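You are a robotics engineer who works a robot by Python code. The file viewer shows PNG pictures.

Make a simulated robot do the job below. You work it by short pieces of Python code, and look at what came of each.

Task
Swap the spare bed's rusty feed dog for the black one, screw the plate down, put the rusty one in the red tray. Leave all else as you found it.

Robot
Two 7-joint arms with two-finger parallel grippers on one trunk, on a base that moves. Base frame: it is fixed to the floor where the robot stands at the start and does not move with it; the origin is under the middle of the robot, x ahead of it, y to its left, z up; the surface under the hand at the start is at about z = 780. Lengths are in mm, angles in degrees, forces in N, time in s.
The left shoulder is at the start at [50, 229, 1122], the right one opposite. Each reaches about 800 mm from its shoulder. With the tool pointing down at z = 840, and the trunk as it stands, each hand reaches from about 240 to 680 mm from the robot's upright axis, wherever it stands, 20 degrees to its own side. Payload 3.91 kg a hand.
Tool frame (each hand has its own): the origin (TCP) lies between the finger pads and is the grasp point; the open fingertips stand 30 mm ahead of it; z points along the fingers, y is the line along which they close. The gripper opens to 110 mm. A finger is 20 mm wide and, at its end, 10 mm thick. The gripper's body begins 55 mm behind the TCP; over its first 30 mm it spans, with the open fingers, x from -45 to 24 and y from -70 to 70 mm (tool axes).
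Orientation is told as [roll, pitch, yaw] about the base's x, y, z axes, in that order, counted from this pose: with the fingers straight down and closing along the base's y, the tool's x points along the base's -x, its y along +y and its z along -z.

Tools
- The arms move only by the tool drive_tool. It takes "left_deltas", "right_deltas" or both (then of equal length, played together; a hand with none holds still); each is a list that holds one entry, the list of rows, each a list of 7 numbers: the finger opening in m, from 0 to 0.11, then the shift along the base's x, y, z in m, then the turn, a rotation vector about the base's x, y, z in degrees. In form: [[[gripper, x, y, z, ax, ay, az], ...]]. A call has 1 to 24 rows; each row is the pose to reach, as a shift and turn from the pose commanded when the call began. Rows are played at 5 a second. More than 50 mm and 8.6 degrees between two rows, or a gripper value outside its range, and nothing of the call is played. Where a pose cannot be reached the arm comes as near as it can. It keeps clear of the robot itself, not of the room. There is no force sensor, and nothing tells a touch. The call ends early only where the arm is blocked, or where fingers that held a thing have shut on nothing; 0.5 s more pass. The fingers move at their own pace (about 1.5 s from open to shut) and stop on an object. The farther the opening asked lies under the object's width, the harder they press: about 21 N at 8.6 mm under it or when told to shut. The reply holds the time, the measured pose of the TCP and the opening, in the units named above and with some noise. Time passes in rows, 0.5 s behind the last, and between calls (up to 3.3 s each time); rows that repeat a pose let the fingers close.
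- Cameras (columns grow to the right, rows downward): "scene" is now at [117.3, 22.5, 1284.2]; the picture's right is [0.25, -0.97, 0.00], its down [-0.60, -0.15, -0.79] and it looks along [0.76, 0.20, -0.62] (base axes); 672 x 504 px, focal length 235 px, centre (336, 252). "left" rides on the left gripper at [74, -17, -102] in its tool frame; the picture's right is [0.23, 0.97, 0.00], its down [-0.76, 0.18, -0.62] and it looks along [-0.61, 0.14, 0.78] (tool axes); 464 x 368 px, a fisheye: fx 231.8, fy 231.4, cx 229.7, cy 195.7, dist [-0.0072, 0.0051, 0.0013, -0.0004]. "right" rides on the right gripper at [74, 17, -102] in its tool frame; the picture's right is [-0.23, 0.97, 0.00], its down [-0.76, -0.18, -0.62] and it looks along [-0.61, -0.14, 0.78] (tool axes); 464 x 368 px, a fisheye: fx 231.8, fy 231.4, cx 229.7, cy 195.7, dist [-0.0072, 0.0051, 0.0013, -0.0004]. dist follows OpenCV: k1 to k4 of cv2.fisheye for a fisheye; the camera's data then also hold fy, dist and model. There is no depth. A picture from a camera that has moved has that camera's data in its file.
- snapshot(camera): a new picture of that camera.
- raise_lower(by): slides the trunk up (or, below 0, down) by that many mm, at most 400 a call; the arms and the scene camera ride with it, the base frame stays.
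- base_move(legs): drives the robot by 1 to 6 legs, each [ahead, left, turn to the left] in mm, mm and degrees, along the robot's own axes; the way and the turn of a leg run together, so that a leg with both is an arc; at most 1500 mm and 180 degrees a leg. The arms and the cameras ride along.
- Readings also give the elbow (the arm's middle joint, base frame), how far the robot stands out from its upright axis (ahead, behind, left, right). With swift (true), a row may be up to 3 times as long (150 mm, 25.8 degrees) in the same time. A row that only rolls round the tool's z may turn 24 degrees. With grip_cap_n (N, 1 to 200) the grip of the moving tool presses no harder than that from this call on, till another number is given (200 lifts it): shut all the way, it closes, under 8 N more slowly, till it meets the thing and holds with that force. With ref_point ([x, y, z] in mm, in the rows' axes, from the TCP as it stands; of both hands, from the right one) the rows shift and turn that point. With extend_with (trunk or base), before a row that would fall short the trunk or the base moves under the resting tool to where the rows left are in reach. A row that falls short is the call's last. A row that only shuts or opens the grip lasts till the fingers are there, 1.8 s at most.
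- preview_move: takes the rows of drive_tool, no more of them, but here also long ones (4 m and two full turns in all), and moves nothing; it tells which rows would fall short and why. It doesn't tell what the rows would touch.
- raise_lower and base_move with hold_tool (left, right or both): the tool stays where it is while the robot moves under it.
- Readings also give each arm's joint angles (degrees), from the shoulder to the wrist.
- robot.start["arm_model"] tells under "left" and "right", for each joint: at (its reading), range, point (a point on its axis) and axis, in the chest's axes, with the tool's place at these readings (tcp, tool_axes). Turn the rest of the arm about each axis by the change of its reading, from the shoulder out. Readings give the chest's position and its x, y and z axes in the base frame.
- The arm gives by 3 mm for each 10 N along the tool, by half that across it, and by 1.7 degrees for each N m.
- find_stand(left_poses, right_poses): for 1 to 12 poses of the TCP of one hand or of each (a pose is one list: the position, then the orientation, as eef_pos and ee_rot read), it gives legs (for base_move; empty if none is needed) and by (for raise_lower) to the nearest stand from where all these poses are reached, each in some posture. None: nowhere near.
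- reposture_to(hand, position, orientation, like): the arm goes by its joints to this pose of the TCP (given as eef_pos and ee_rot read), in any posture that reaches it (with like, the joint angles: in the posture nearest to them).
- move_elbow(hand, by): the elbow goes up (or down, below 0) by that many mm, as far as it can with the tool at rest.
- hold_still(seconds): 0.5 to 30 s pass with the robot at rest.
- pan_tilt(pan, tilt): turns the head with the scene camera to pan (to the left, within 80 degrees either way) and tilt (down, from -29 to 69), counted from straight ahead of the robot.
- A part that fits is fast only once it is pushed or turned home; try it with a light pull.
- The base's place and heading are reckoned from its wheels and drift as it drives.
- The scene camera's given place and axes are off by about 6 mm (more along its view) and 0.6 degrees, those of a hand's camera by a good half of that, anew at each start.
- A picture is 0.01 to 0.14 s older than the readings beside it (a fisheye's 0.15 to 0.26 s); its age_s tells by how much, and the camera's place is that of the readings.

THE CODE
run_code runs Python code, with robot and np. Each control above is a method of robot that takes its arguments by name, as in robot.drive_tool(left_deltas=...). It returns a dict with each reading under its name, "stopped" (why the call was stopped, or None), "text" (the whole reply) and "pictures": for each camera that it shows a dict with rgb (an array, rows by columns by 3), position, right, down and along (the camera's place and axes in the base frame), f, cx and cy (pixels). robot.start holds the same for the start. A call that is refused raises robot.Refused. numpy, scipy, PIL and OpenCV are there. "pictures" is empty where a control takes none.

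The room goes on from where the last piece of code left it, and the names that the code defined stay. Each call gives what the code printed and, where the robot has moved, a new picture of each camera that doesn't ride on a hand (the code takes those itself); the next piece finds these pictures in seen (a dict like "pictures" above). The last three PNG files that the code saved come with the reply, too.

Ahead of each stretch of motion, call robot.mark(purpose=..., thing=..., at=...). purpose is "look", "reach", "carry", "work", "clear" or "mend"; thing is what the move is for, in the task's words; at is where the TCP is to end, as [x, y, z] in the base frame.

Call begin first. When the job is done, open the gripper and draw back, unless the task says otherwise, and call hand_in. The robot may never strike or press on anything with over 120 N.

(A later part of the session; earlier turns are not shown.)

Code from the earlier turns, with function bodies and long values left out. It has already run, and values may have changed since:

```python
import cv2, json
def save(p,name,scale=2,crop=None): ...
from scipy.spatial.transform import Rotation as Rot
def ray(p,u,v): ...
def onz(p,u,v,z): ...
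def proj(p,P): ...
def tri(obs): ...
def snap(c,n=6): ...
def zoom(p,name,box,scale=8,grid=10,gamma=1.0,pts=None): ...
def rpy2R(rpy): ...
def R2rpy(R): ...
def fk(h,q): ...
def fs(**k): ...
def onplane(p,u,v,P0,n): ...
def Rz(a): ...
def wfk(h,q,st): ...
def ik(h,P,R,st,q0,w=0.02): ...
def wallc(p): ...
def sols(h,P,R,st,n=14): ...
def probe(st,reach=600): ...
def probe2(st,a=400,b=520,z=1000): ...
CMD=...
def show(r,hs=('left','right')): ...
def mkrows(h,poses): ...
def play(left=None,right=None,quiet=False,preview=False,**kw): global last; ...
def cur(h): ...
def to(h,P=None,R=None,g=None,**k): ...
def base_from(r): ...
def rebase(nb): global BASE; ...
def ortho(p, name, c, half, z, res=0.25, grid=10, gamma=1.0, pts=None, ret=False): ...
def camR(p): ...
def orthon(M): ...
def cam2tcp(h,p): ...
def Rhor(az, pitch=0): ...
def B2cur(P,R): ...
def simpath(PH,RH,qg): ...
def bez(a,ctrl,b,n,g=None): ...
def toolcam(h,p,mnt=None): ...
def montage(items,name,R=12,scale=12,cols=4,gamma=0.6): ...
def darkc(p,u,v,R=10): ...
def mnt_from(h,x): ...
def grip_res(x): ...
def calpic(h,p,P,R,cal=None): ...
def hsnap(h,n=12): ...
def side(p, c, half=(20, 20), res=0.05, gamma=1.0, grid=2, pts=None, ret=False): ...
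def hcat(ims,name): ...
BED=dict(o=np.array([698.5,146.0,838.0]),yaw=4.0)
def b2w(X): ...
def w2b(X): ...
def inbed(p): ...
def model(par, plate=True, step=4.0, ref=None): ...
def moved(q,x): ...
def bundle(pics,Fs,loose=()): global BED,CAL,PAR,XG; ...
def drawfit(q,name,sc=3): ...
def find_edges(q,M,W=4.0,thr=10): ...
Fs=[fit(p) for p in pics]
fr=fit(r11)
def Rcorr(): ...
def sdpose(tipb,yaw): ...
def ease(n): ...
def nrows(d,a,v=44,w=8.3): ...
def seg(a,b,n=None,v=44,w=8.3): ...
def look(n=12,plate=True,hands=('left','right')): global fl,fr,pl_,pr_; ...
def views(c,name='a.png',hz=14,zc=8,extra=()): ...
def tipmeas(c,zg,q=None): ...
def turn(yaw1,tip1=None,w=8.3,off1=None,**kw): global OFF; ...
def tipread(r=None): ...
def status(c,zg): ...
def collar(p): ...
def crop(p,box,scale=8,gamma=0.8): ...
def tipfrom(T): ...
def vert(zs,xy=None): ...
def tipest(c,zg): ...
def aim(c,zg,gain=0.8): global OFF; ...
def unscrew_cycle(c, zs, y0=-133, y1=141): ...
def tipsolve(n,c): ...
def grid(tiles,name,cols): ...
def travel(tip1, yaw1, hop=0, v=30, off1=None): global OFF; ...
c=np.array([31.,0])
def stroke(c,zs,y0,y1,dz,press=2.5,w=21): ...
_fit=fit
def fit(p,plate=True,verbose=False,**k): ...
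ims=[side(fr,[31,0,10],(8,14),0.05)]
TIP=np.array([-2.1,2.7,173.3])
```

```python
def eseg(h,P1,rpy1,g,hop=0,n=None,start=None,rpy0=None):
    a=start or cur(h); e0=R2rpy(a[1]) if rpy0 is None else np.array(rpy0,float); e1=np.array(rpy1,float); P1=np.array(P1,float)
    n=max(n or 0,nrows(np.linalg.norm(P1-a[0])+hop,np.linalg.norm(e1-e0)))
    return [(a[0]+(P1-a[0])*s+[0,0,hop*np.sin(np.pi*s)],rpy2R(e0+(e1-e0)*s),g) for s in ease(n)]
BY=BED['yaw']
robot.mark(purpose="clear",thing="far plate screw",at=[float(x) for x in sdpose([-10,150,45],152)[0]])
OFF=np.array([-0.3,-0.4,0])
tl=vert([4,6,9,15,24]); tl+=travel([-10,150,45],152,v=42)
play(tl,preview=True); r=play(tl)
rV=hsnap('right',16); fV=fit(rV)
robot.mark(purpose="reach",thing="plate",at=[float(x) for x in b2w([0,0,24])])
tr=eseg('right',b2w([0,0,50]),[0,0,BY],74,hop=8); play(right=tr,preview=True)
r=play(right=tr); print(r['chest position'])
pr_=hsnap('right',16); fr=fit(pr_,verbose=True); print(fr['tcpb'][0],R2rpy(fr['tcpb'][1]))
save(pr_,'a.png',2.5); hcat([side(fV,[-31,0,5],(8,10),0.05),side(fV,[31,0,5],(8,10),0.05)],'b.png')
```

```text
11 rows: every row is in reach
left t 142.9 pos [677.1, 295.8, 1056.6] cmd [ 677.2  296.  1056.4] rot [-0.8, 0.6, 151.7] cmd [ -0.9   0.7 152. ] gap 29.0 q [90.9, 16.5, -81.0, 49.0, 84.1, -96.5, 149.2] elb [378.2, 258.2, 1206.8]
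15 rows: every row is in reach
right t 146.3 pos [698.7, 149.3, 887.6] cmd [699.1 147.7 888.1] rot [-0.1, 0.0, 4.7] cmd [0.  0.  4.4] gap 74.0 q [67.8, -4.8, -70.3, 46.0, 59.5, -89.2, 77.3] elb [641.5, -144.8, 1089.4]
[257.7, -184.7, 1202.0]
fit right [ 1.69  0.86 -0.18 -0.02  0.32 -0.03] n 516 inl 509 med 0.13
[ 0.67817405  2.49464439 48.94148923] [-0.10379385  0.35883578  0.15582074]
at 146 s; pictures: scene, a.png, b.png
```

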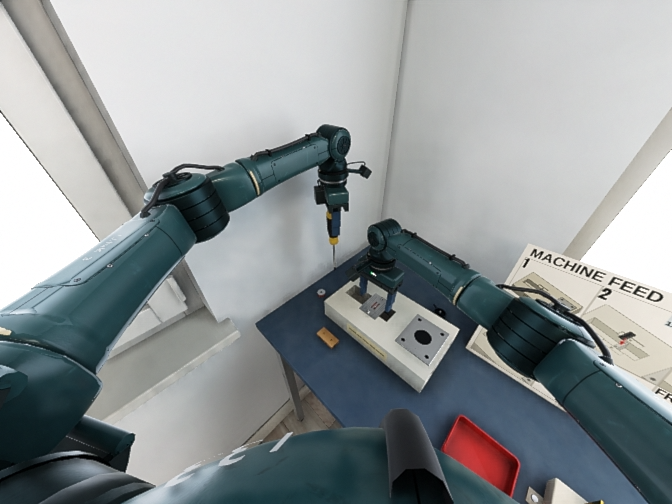

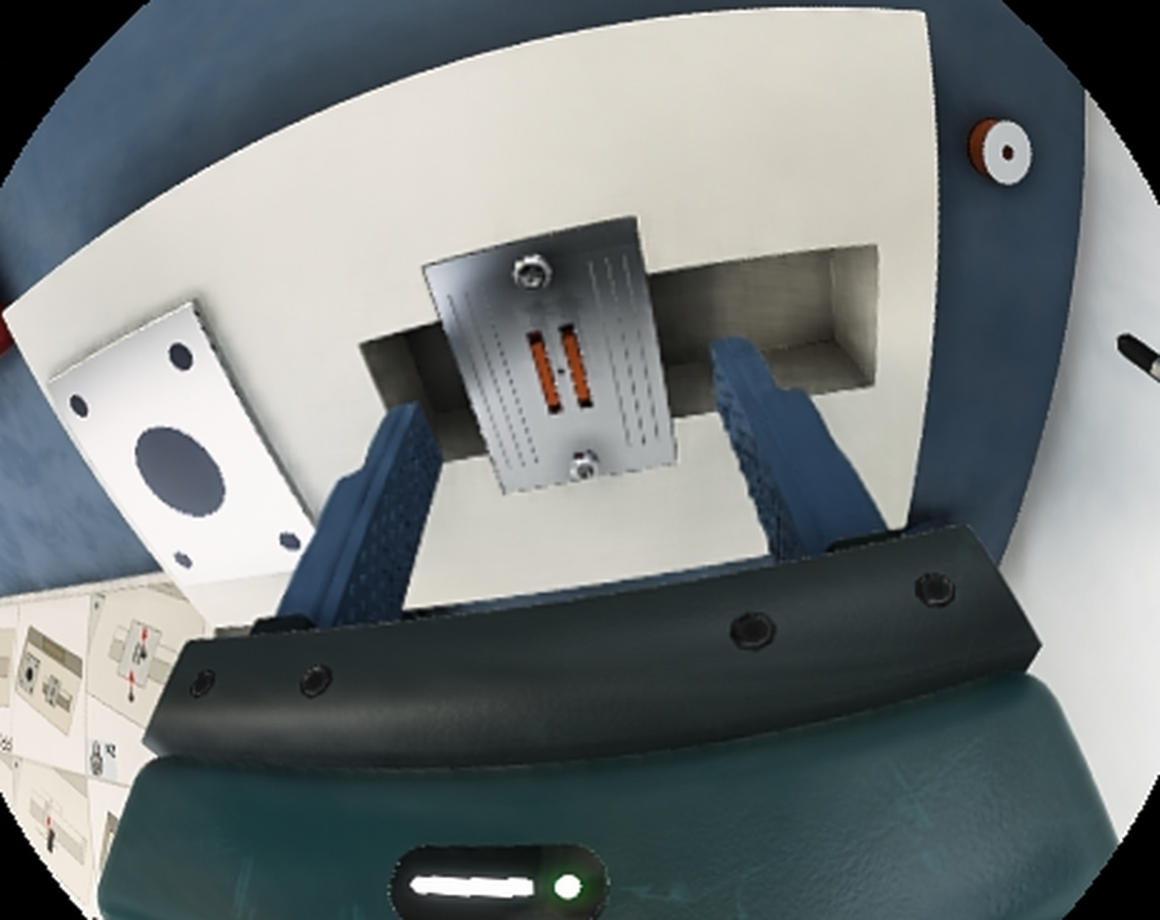

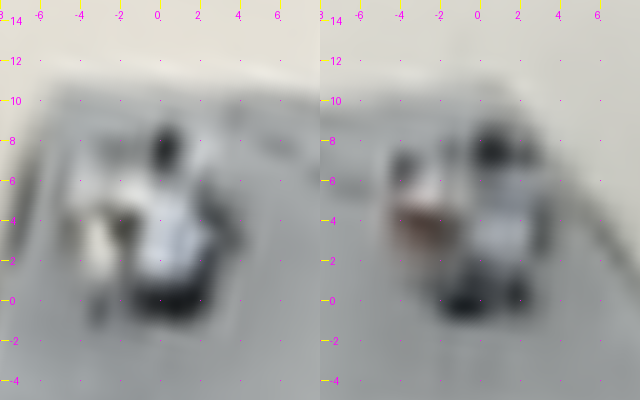

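```python
fP0=fr
def dotc(q,P,R=4):
    u,v=proj(q,P); g=q['rgbf'].mean(2)
    x0=int(round(u))-R; y0=int(round(v))-R; a=g[y0:y0+2*R+1,x0:x0+2*R+1]
    j=np.unravel_index(np.argmin(cv2.GaussianBlur(a,(3,3),0)),a.shape); x0+=j[1]-3; y0+=j[0]-3
    a=g[y0:y0+7,x0:x0+7]; w=np.clip(np.median(a)*0.85-a,0,None); Y,X=np.mgrid[0:7,0:7]
    return x0+(w*X).sum()/w.sum(),y0+(w*Y).sum()/w.sum()
vs=[Fs[0],Fs[2],Fs[3],Fs[6]]
for P in ([-143,38,-47],[-143,68,-47]):
    X,e=tri([(q,*dotc(q,P)) for q in vs]); print(X,e,proj(fV,X))
print(tri([(q,*dotc(q,[-143,38,-47])) for q in vs]+[(fV,*dotc(fV,[-143,38,-48],3))]))
hcat([ortho(q,None,(-143,53),(25,40),-48,0.12,grid=5) for q in (Fs[3],Fs[2])],'a.png')
hcat([ortho(fP0,None,(0,0),(45,35),0,0.09,grid=5),side(fV,[0,-28,0],(12,10),0.04)],'b.png')
```

```text
[-140.04514564   34.88135746  -50.52212435] [array([ 0. , -0.1]), array([ 0.1, -0.1]), array([0.1, 0.1]), array([ 0.1, -0.1])] [356.76632014 103.82225546]
[-139.97937435   64.80543019  -50.50252371] [array([-0.1, -0. ]), array([ 0.1, -0.1]), array([0.1, 0.1]), array([ 0. , -0.2])] [349.19335616 117.72046973]
(array([-140.4011378 ,   34.8010336 ,  -51.09454361]), [array([-0.1, -0.2]), array([-0.1, -0.3]), array([0. , 0.2]), array([ 0., -0.]), array([-0.8,  0.3])])
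at 146 s; pictures: a.png, b.png
```

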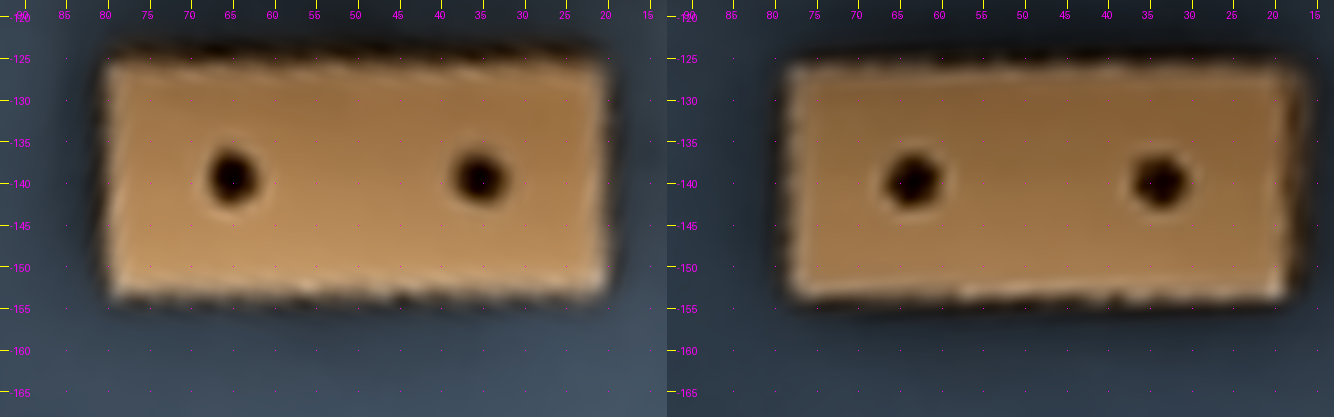

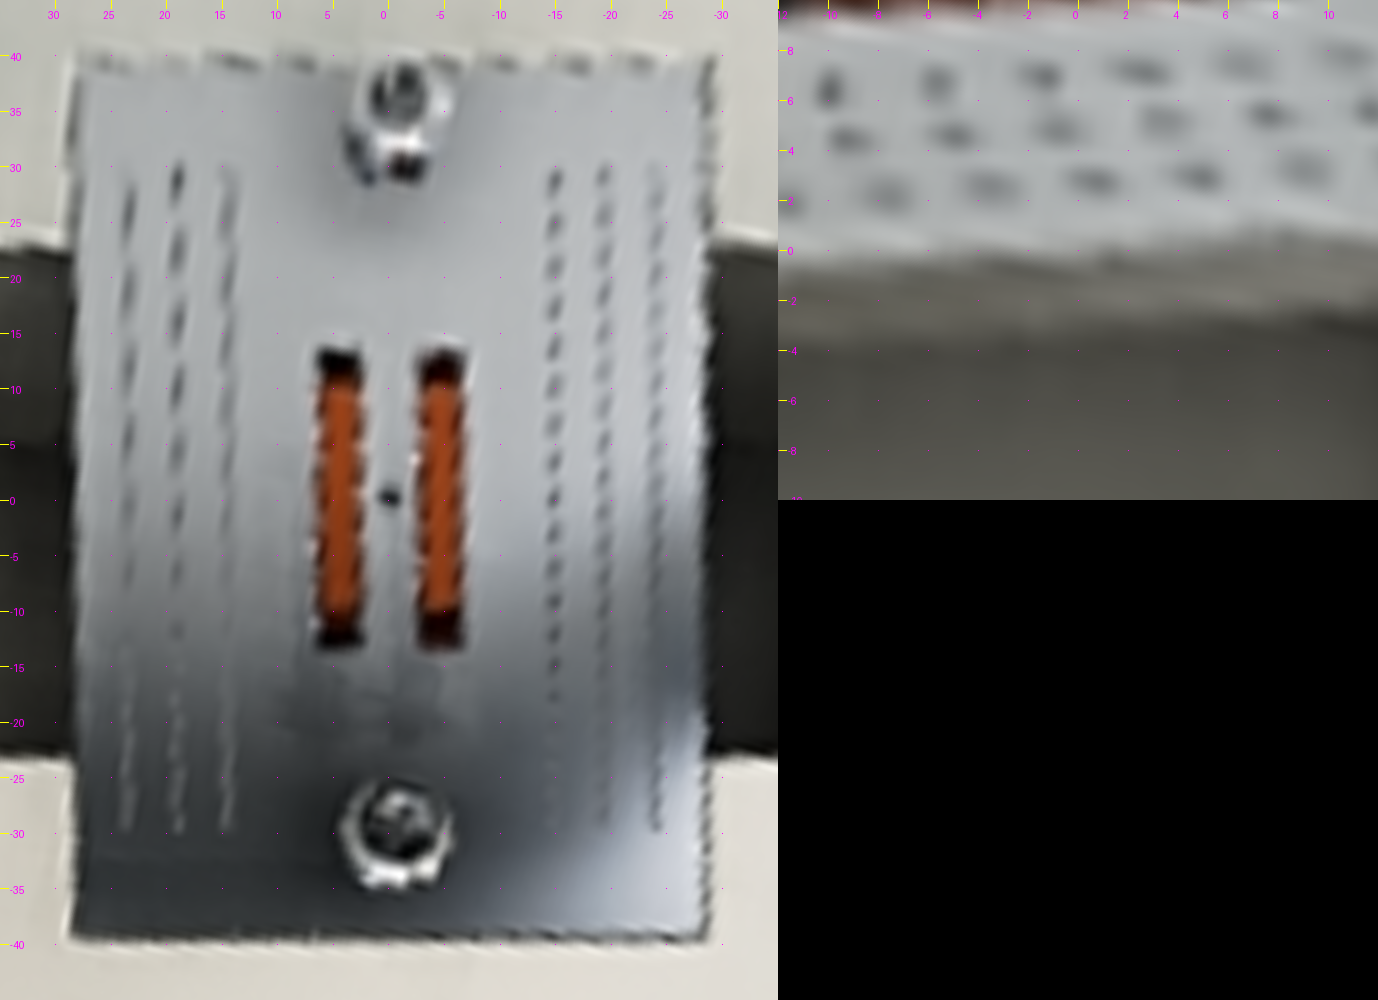

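```python
def rlook(n=12,plate=True):
    global pr_,fr
    pr_=hsnap('right',n); fr=fit(pr_,plate); P,R=fr['tcpb']; F=P+R@[0,0,30]
    Fr=w2b(np.array(last['right_eef_pos'])+rpy2R(last['right_ee_rot'])@[0,0,30]); Fc=w2b(CMD['right']['P']+CMD['right']['R']@[0,0,30])
    print('fingertips seen',F.round(2),R2rpy(R).round(2),'read',Fr.round(1),'cmd',Fc.round(1),'gap',last['right_finger_gap'])
    return F
def rmove(d,g=None,n=None,dyaw=0,**kw):
    a=cur('right'); return play(right=seg(a,(a[0]+Rz(BY)@np.array(d,float),Rz(dyaw)@a[1],a[2] if g is None else g),n),**kw)
F=rlook()
r=rmove(np.array([0,-0.15,-5])-F,g=66,n=5,dyaw=-0.15); F=rlook()
zoom(pr_,'a.png',(140,70,330,220),6)
```

```text
fingertips seen [ 0.49  2.44 18.94] [-0.1   0.36  0.16] read [-0.2  1.6 19.5] cmd [ 0.  0. 20.] gap 74.0
right t 147.6 pos [698.8, 146.0, 863.3] cmd [698.8 145.  864.1] rot [-0.1, 0.2, 4.2] cmd [0.  0.  4.3] gap 65.7 q [65.8, -5.3, -70.8, 43.9, 58.4, -86.6, 76.6] elb [632.5, -145.8, 1082.8]
fingertips seen [-0.37  0.   -5.09] [-0.13  0.4  -0.42] read [-0.5 -1.7 -4.8] cmd [-0.5 -2.6 -3.9] gap 65.7
at 148 s; pictures: scene, a.png
```

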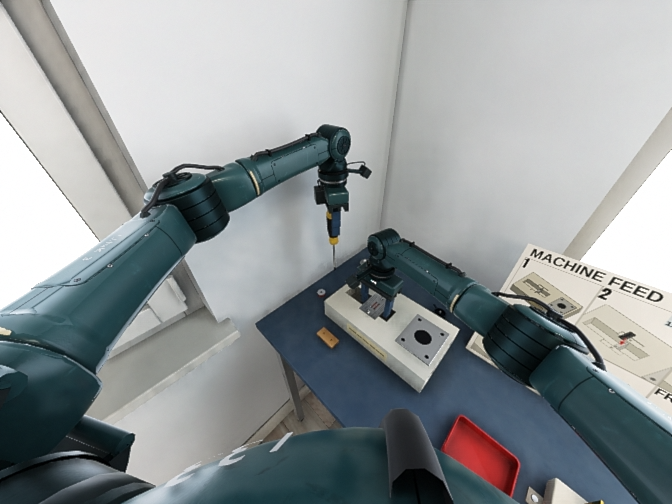

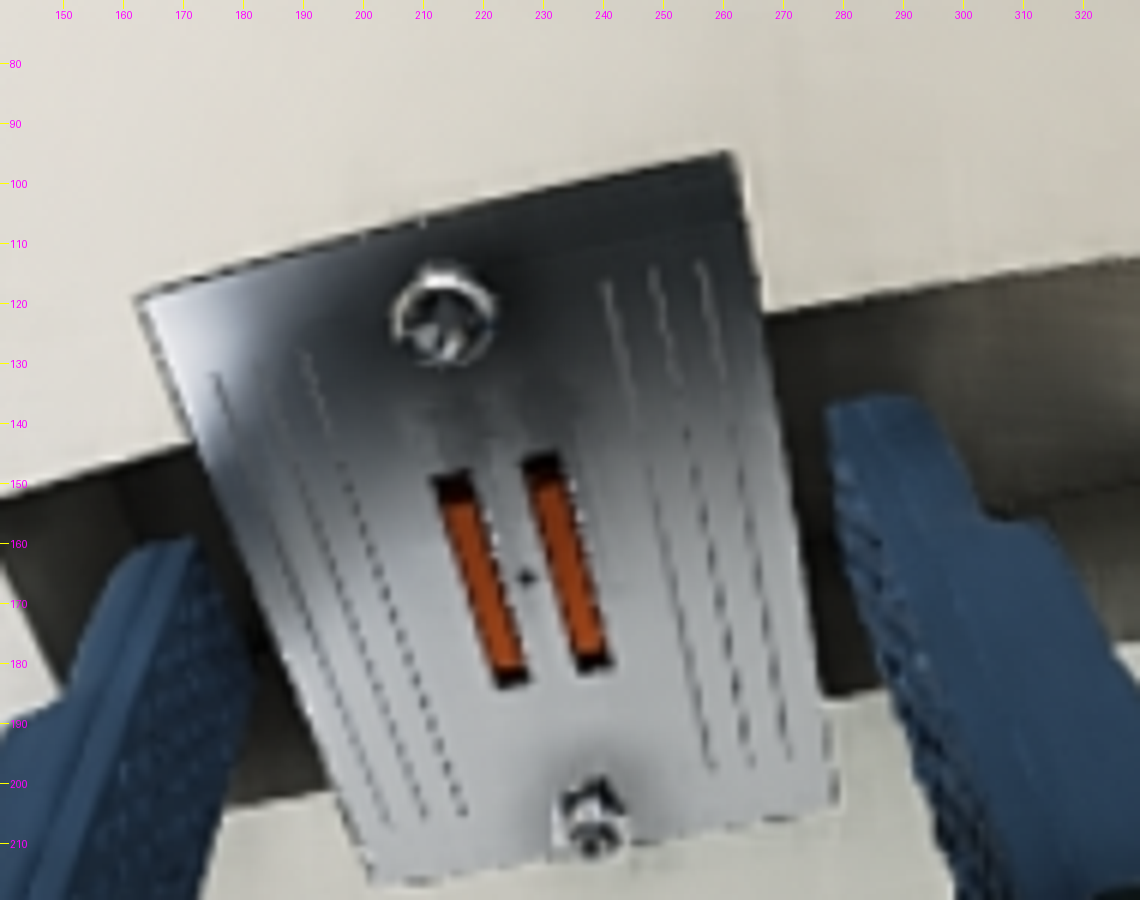

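```python
a=cur('right'); r=play(right=[(a[0],a[1],0)]); F=rlook(16); pG,fG=pr_,fr; PLATE_CMD=cur('right')
robot.mark(purpose="carry",thing="plate",at=[float(x) for x in b2w([-140,50,-22.5])])
if 52<r['right_finger_gap']<58:
    r=play(right=[(a[0]+[0,0,z],a[1],0) for z in (1,2.3,3.8,5.5,7.2,8.6,9)]); F=rlook(16,plate=False)
    hcat([crop(pG,(150,80,310,225),5),crop(pr_,(150,80,310,225),5)],'a.png')
```

```text
right t 148.6 pos [699.0, 146.0, 863.1] cmd [698.8 145.  864.1] rot [-0.2, 0.0, 4.1] cmd [0.  0.  4.3] gap 55.3 q [65.8, -5.3, -70.8, 43.9, 58.3, -86.5, 76.6] elb [632.5, -145.8, 1082.8]
fingertips seen [ 0.1   0.04 -5.76] [-0.13  0.33 -0.42] read [-0.2 -1.7 -5. ] cmd [-0.5 -2.6 -3.9] gap 55.3
right t 150.2 pos [699.2, 146.7, 872.6] cmd [698.8 145.  873.1] rot [-0.2, 0.0, 4.1] cmd [0.  0.  4.3] gap 55.3 q [67.3, -4.4, -72.6, 45.6, 60.8, -87.1, 77.9] elb [640.5, -146.3, 1088.7]
fingertips seen [-0.24 -0.41  2.34] [-0.1   0.31 -0.44] read [ 0.1 -1.1  4.5] cmd [-0.5 -2.6  5.1] gap 55.3
at 150 s; pictures: scene, a.png
```

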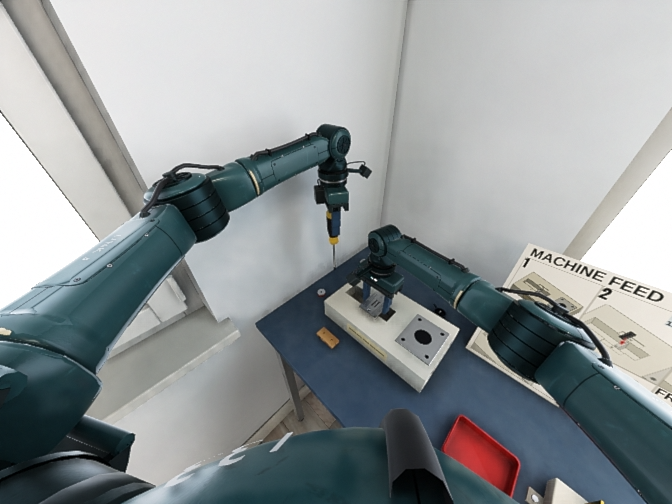

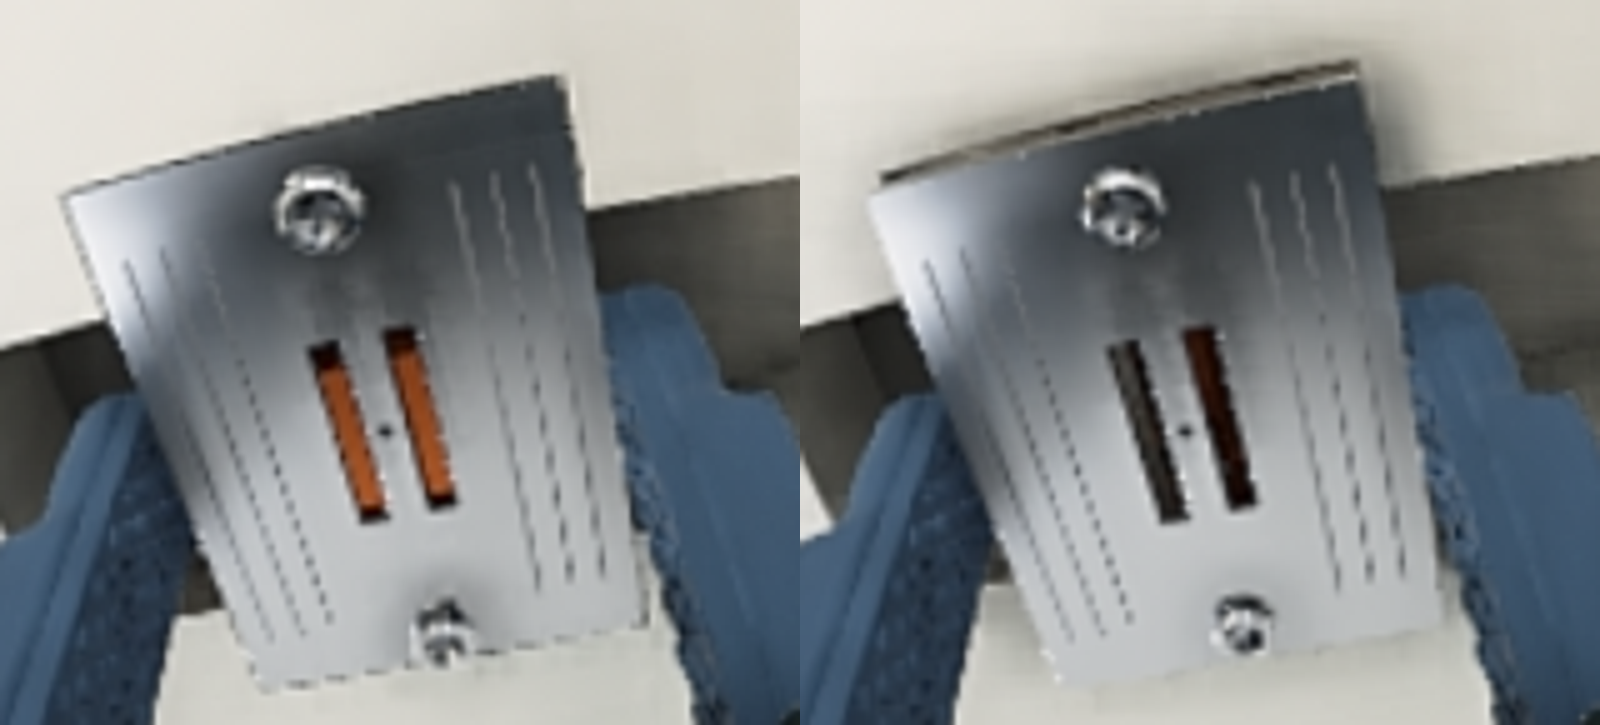

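```python
ROFF=np.array([-0.3,-2.4,1.5])
def fpose(Fb,dyaw=0,g=0,off=None):
    R=rpy2R([0,0,BY+dyaw]); return (b2w(np.array(Fb,float)+(ROFF if off is None else off))-R@[0,0,30],R,g)
def spline(a,way,b,n=None,v=30,rot=(0,1)):
    P0,Ra,g0=a; P1,Rb,g1=b
    pts=np.array([P0]+list(way)+[P1],float)
    for _ in range(4):
        q=[pts[0]]
        for i in range(len(pts)-1):
            q+=[0.75*pts[i]+0.25*pts[i+1],0.25*pts[i]+0.75*pts[i+1]]
        pts=np.array(q+[pts[-1]])
    L=np.r_[0,np.cumsum(np.linalg.norm(np.diff(pts,axis=0),axis=1))]; rv=Rot.from_matrix(Rb@Ra.T).as_rotvec()
    n=max(n or 0,nrows(L[-1],np.degrees(np.linalg.norm(rv))/(rot[1]-rot[0]),v))
    return [(np.array([np.interp(e*L[-1],L,pts[:,k]) for k in range(3)]),Rot.from_rotvec(rv*np.clip((e-rot[0])/(rot[1]-rot[0]),0,1)).as_matrix()@Ra,g1) for e in ease(n)]
def fb(t): return np.array([np.r_[w2b(P+R@[0,0,30]),R2rpy(R)[2]-BY] for P,R,g in t]).round(1)
tr=spline(cur('right'),[fpose([0,0,24])[0],fpose([-30,8,26])[0],fpose([-135,50,24])[0],fpose([-154,50,20])[0],fpose([-152,50,-10])[0]],fpose([-146,49.8,-38],50.5),v=20,rot=(0.08,0.8))
print(fb(tr)); play(right=tr,preview=True)
r=play(right=tr); F=rlook(16,plate=False); save(pr_,'a.png',2.5)
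pl_=hsnap('left',20); fl=fit(pl_,plate=False,verbose=True); save(pl_,'b.png',2)
```

```text
[[  -0.4   -2.5   15.2   -0.1]
 [ -10.2    0.2   25.8    2.1]
 [ -28.2    5.7   26.9    7.8]
 [ -45.9   12.2   27.    13.5]
 [ -63.5   19.    26.8   19.2]
 [ -81.1   25.9   26.5   24.8]
 [ -98.6   32.8   26.2   30.5]
 [-116.3   39.5   25.6   36.2]
 [-134.2   45.4   24.7   41.9]
 [-151.2   47.6   19.2   47.5]
 [-152.8   47.6    0.7   50.5]
 [-150.3   47.5  -17.6   50.5]
 [-147.8   47.4  -29.7   50.5]
 [-146.6   47.4  -35.3   50.5]
 [-146.3   47.4  -36.5   50.5]]
15 rows: every row is in reach
right t 153.6 pos [548.9, 186.1, 829.9] cmd [549.5 183.6 831.6] rot [0.1, 0.2, 54.7] cmd [ 0.   0.  54.9] gap 55.3 q [61.9, -16.4, -82.8, 47.9, 60.2, -82.9, 44.4] elb [580.3, -110.2, 1068.1]
fingertips seen [-146.23   50.12  -38.09] [ 0.3   0.34 50.4 ] read [-146.8   49.9  -38.2] cmd [-146.3   47.4  -36.5] gap 55.3
fit left [ 0.46  0.49 -0.07  0.19  0.07 -0.15] n 347 inl 347 med 0.06
at 154 s; pictures: scene, a.png, b.png
```

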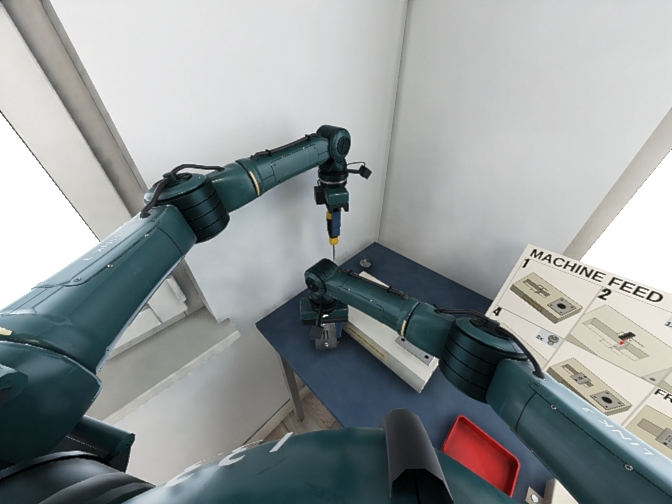

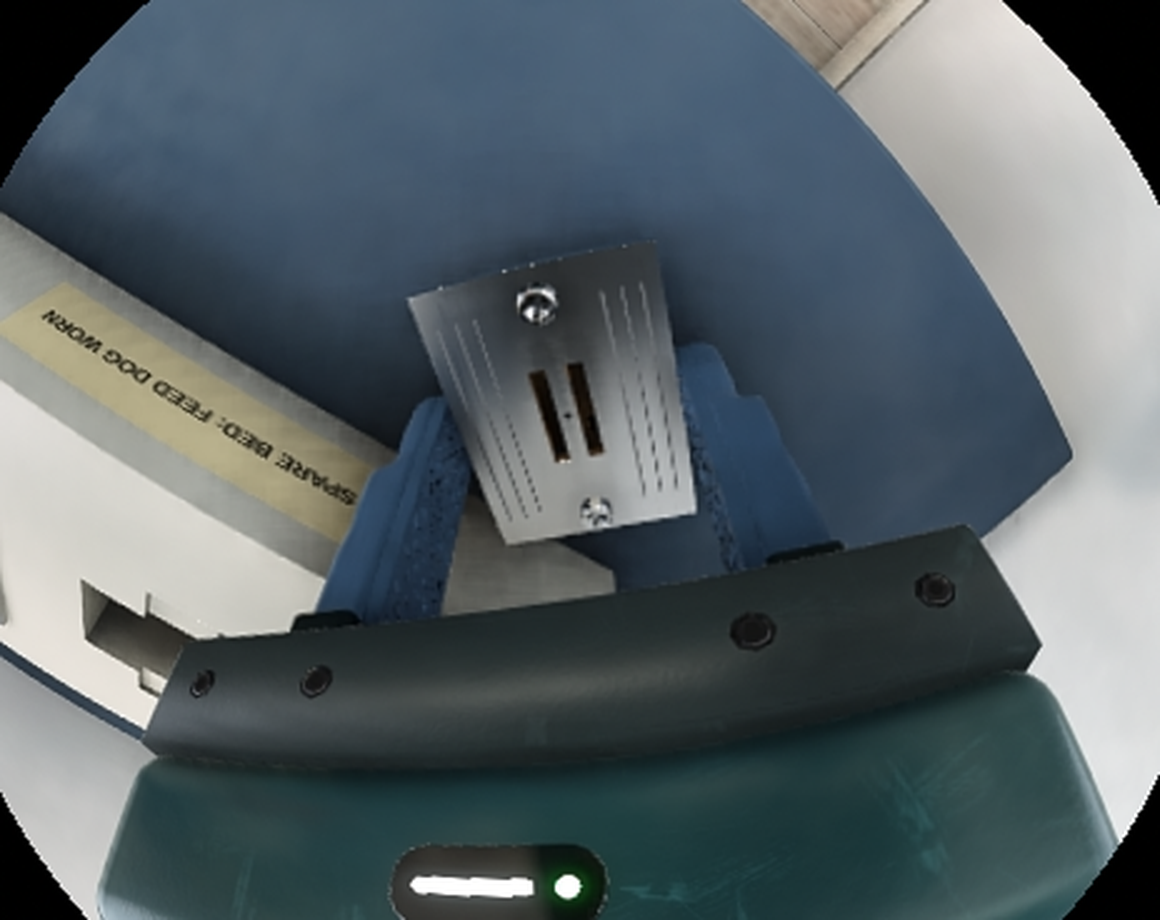

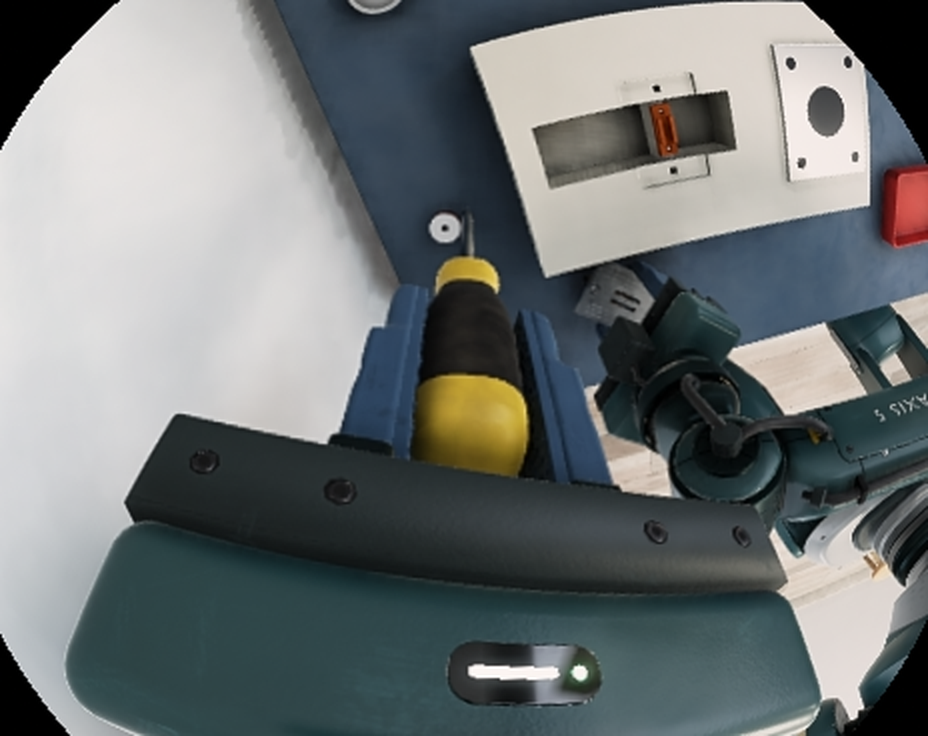

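```python
fDogL=fl
tr=spline(cur('right'),[fpose([-140.3,49.7,-42],50.5)[0]],fpose([-140.3,49.7,-54.2],50.5),n=7)
r=play(right=tr); F=rlook(16,plate=False)
pl_=hsnap('left',20); fl=fit(pl_,plate=False)
hcat([crop(pG,(150,80,310,225),4),crop(pr_,(150,80,310,225),4)],'a.png')
hcat([ortho(fl,None,(-135,50),(60,60),-47.7,0.2,grid=10,gamma=0.6),ortho(fl,None,(0,0),(42,35),-5,0.1,grid=5,gamma=0.7)],'b.png')
```

```text
right t 155.2 pos [555.3, 185.6, 815.8] cmd [555.2 183.9 815.4] rot [0.1, 0.2, 54.7] cmd [ 0.   0.  54.9] gap 55.3 q [60.8, -17.4, -83.0, 44.0, 59.6, -80.7, 42.2] elb [577.9, -109.4, 1063.5]
fingertips seen [-139.81   49.53  -53.61] [ 0.2   0.21 50.48] read [-140.5   48.9  -52.3] cmd [-140.6   47.3  -52.7] gap 55.3
at 155 s; pictures: scene, a.png, b.png
```

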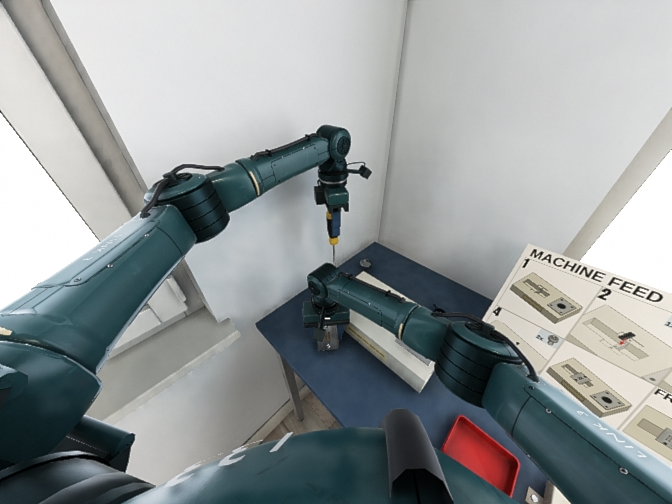

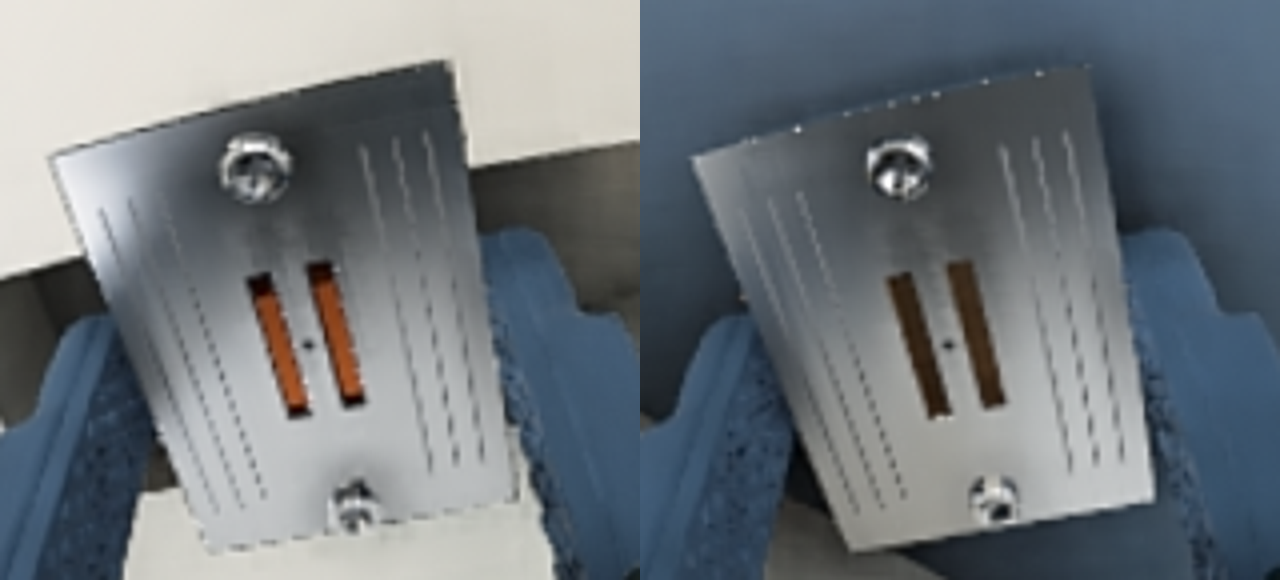

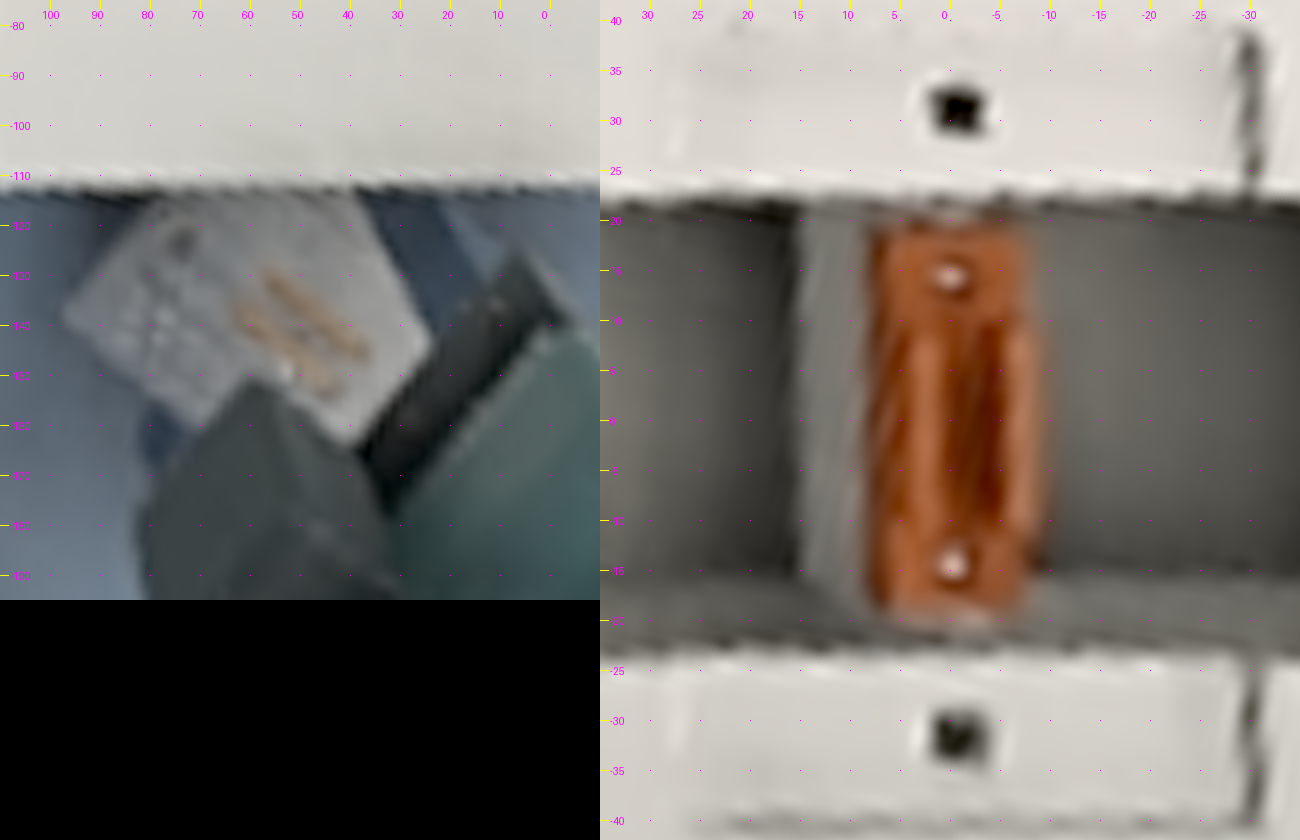

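```python
PLATE_PARK=cur('right'); pPark,fPark=pr_,fr
robot.mark(purpose="clear",thing="plate",at=[float(x) for x in fpose([-140,50,15],50)[0]])
a=cur('right'); r=play(right=[(a[0],a[1],64)]); F=rlook(12,plate=False); pRel=pr_
hcat([crop(pPark,(150,80,310,225),4),crop(pr_,(150,80,310,225),4)],'a.png')
```

```text
right t 155.8 pos [554.7, 186.4, 813.9] cmd [555.2 183.9 815.4] rot [0.0, 0.2, 54.7] cmd [ 0.   0.  54.9] gap 64.4 q [60.7, -17.5, -83.1, 43.8, 59.5, -80.6, 42.1] elb [575.2, -109.3, 1064.3]
fingertips seen [-141.95   49.97  -53.73] [ 0.38  0.3  50.58] read [-141.    49.7  -54.2] cmd [-140.6   47.3  -52.7] gap 64.4
at 156 s; pictures: scene, a.png
```

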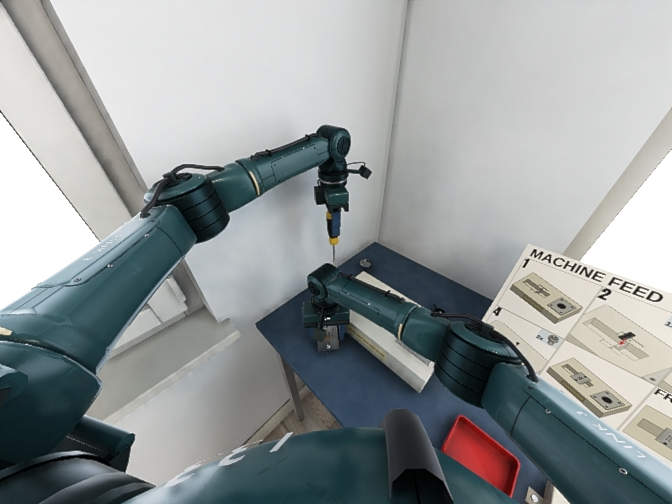

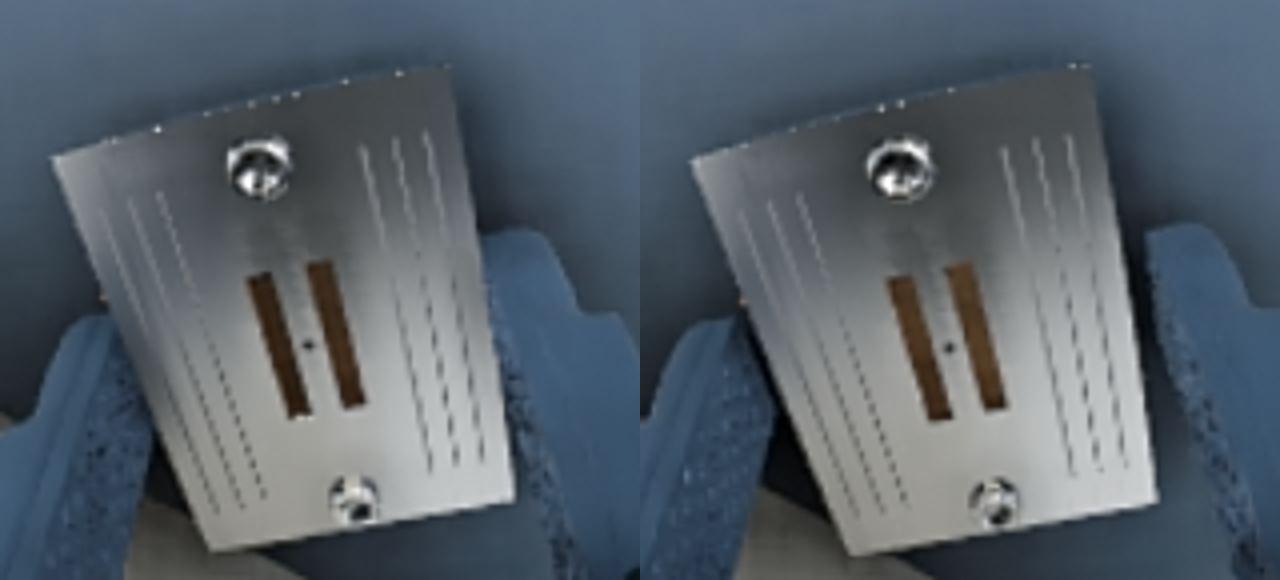

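```python
robot.mark(purpose="reach",thing="rusty feed dog",at=[float(x) for x in fpose([0,0,-8])[0]])
tr=spline(cur('right'),[fpose([-140.3,49.7,-35],50.5)[0],fpose([-143,50,22])[0],fpose([-110,40,27])[0],fpose([-10,4,24])[0]],fpose([0,0,12],0,30),v=30,rot=(0.25,0.95))
tr=[(P,R,64 if i<2 else 30) for i,(P,R,g) in enumerate(tr)]; print(fb(tr))
r=play(right=tr); F=rlook(20,plate=False); fDogR=fr
hcat([crop(pr_,(170,95,280,205),8)],'a.png')
hcat([ortho(fr,None,(0,0),(26,16),z,0.07,grid=2,gamma=0.7) for z in (0,-5)]+[ortho(fDogL,None,(0,0),(26,16),-5,0.07,grid=2,gamma=0.7)],'b.png')
```

```text
[[-140.7   47.3  -38.1   50.5]
 [-141.5   47.4  -14.3   50.5]
 [-141.1   47.    10.3   48.3]
 [-125.5   42.2   26.2   40.3]
 [-102.1   34.4   27.5   32.4]
 [ -78.8   26.2   27.4   24.4]
 [ -55.6   17.9   26.8   16.5]
 [ -32.4    9.5   25.5    8.6]
 [ -10.7    1.7   22.3    1.1]
 [  -1.9   -1.8   15.4   -0. ]
 [  -0.3   -2.4   13.5   -0. ]]
right t 158.4 pos [698.7, 146.7, 880.7] cmd [698.9 145.2 881.6] rot [-0.1, 0.1, 4.6] cmd [0.  0.  4.4] gap 30.4 q [67.1, -4.4, -70.5, 46.3, 59.2, -88.6, 77.3] elb [638.6, -146.2, 1089.8]
fingertips seen [-0.44 -0.29 12.53] [-0.08  0.07 -0.11] read [-0.5 -1.  12.6] cmd [-0.3 -2.4 13.5] gap 30.4
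at 158 s; pictures: scene, a.png, b.png
```

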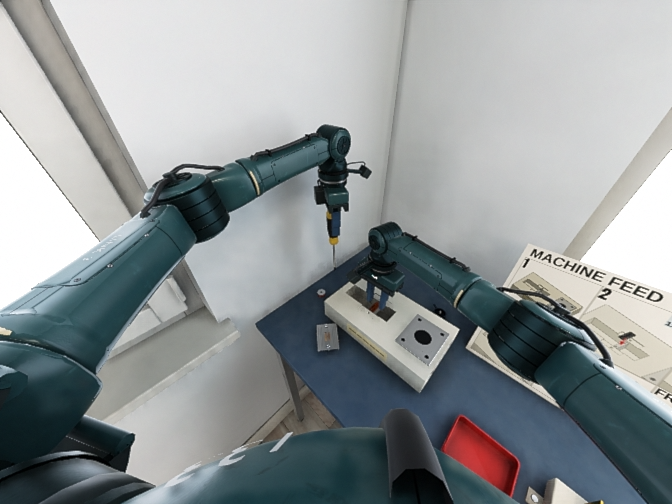

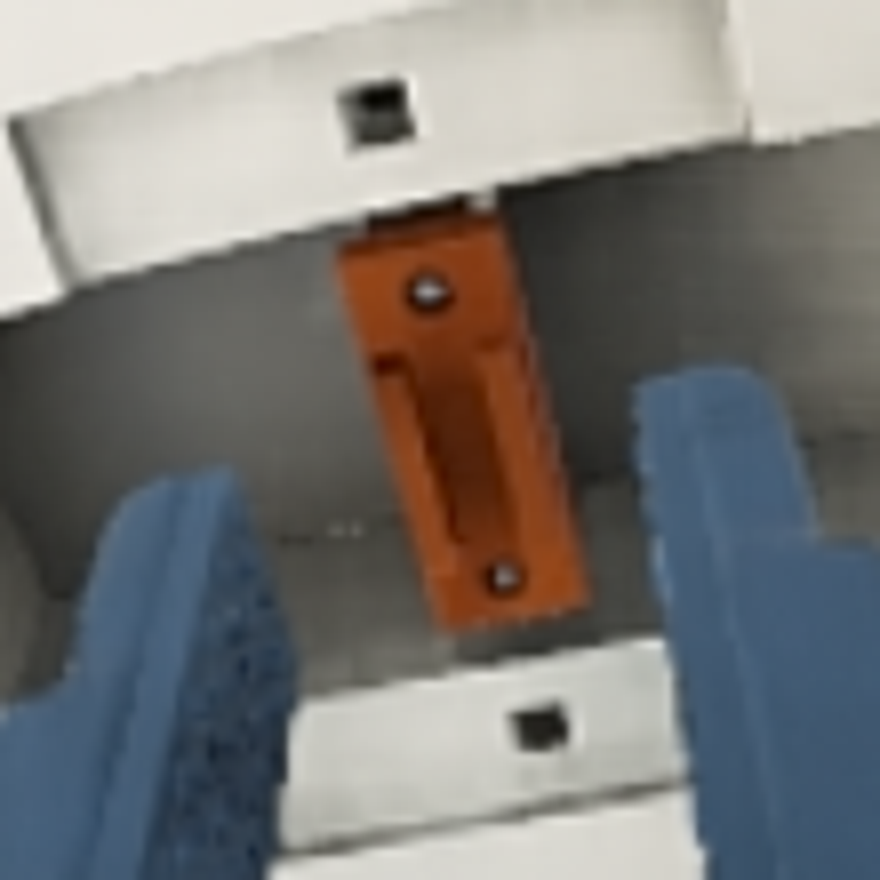

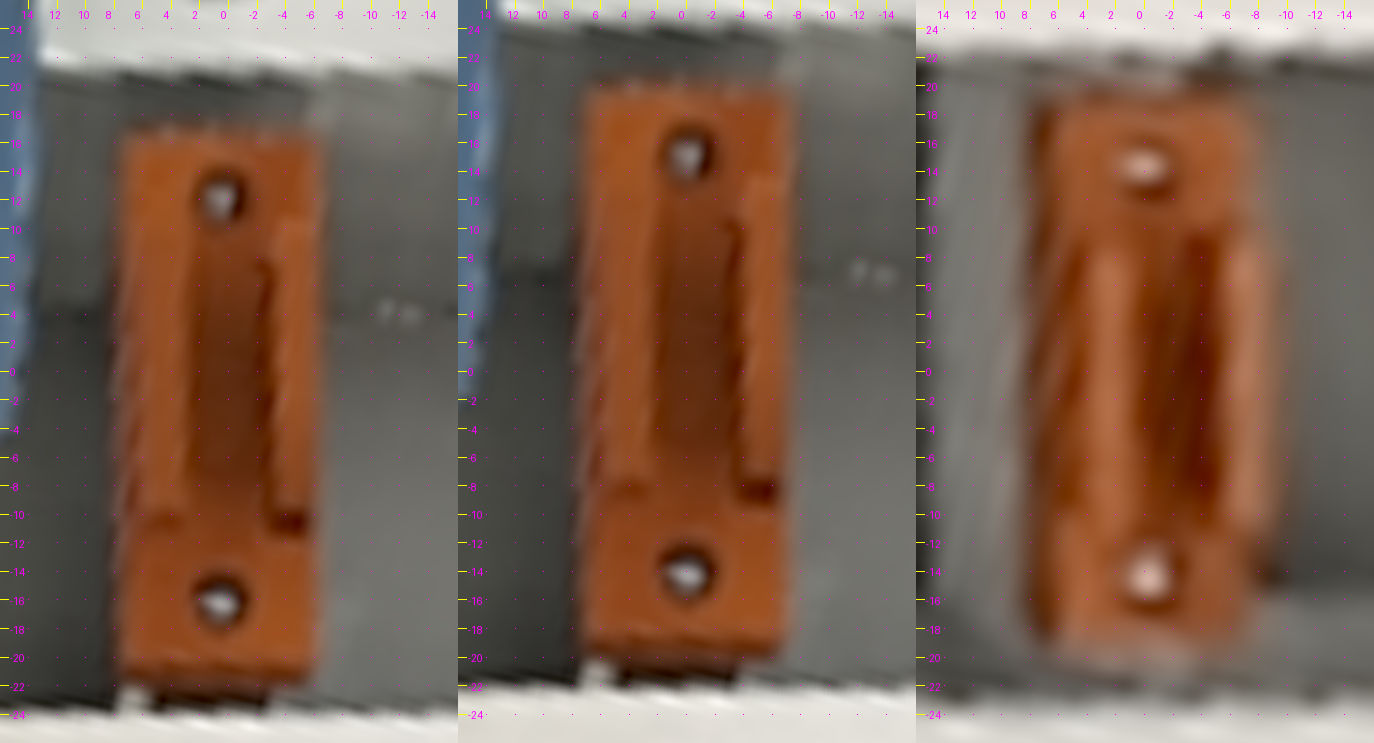

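```python
r=rmove(np.array([0,-0.05,-8.2])-F,g=24,n=4); F=rlook(plate=False); pD0=pr_
assert np.abs(F-[0,0,-8.2]).max()<1.2
a=cur('right'); r=play(right=[(a[0],a[1],0)]); F=rlook(16,plate=False); pD1,fD1=pr_,fr; DOG_CMD=cur('right')
robot.mark(purpose="carry",thing="rusty feed dog",at=[540,-150,809])
if 11<r['right_finger_gap']<16:
    r=play(right=[(a[0]+[0,0,z],a[1],0) for z in (1.5,3.5,6,9,12.5,15,16)]); F=rlook(16,plate=False)
    hcat([crop(p,(185,115,270,205),6) for p in (pD0,pD1,pr_)],'a.png')
```

```text
right t 159.5 pos [698.2, 147.4, 861.1] cmd [699.4 145.5 860.8] rot [-0.1, 0.1, 4.6] cmd [0.  0.  4.4] gap 24.2 q [65.7, -5.6, -70.9, 43.2, 58.3, -86.1, 76.0] elb [631.9, -142.8, 1082.2]
fingertips seen [ 0.69 -0.4  -7.99] [-0.13  0.44 -0.1 ] read [-0.9 -0.2 -7. ] cmd [ 0.1 -2.2 -7.2] gap 24.2
right t 160.3 pos [698.3, 147.5, 860.9] cmd [699.4 145.5 860.8] rot [-0.1, 0.1, 4.6] cmd [0.  0.  4.4] gap 13.4 q [65.7, -5.6, -70.9, 43.1, 58.2, -86.1, 76.0] elb [631.9, -142.8, 1082.2]
fingertips seen [ 0.11  0.37 -8.54] [-0.09  0.39 -0.06] read [-0.8 -0.1 -7.2] cmd [ 0.1 -2.2 -7.2] gap 13.4
right t 162.2 pos [699.5, 146.9, 875.5] cmd [699.4 145.5 876.8] rot [-0.1, 0.1, 4.6] cmd [0.  0.  4.4] gap 13.4 q [67.7, -4.4, -72.6, 45.6, 61.1, -87.4, 77.5] elb [640.9, -147.0, 1089.2]
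fingertips seen [0.44 0.19 6.55] [-0.07  0.41 -0.06] read [ 0.3 -0.8  7.4] cmd [ 0.1 -2.2  8.8] gap 13.4
at 162 s; pictures: scene, a.png
```

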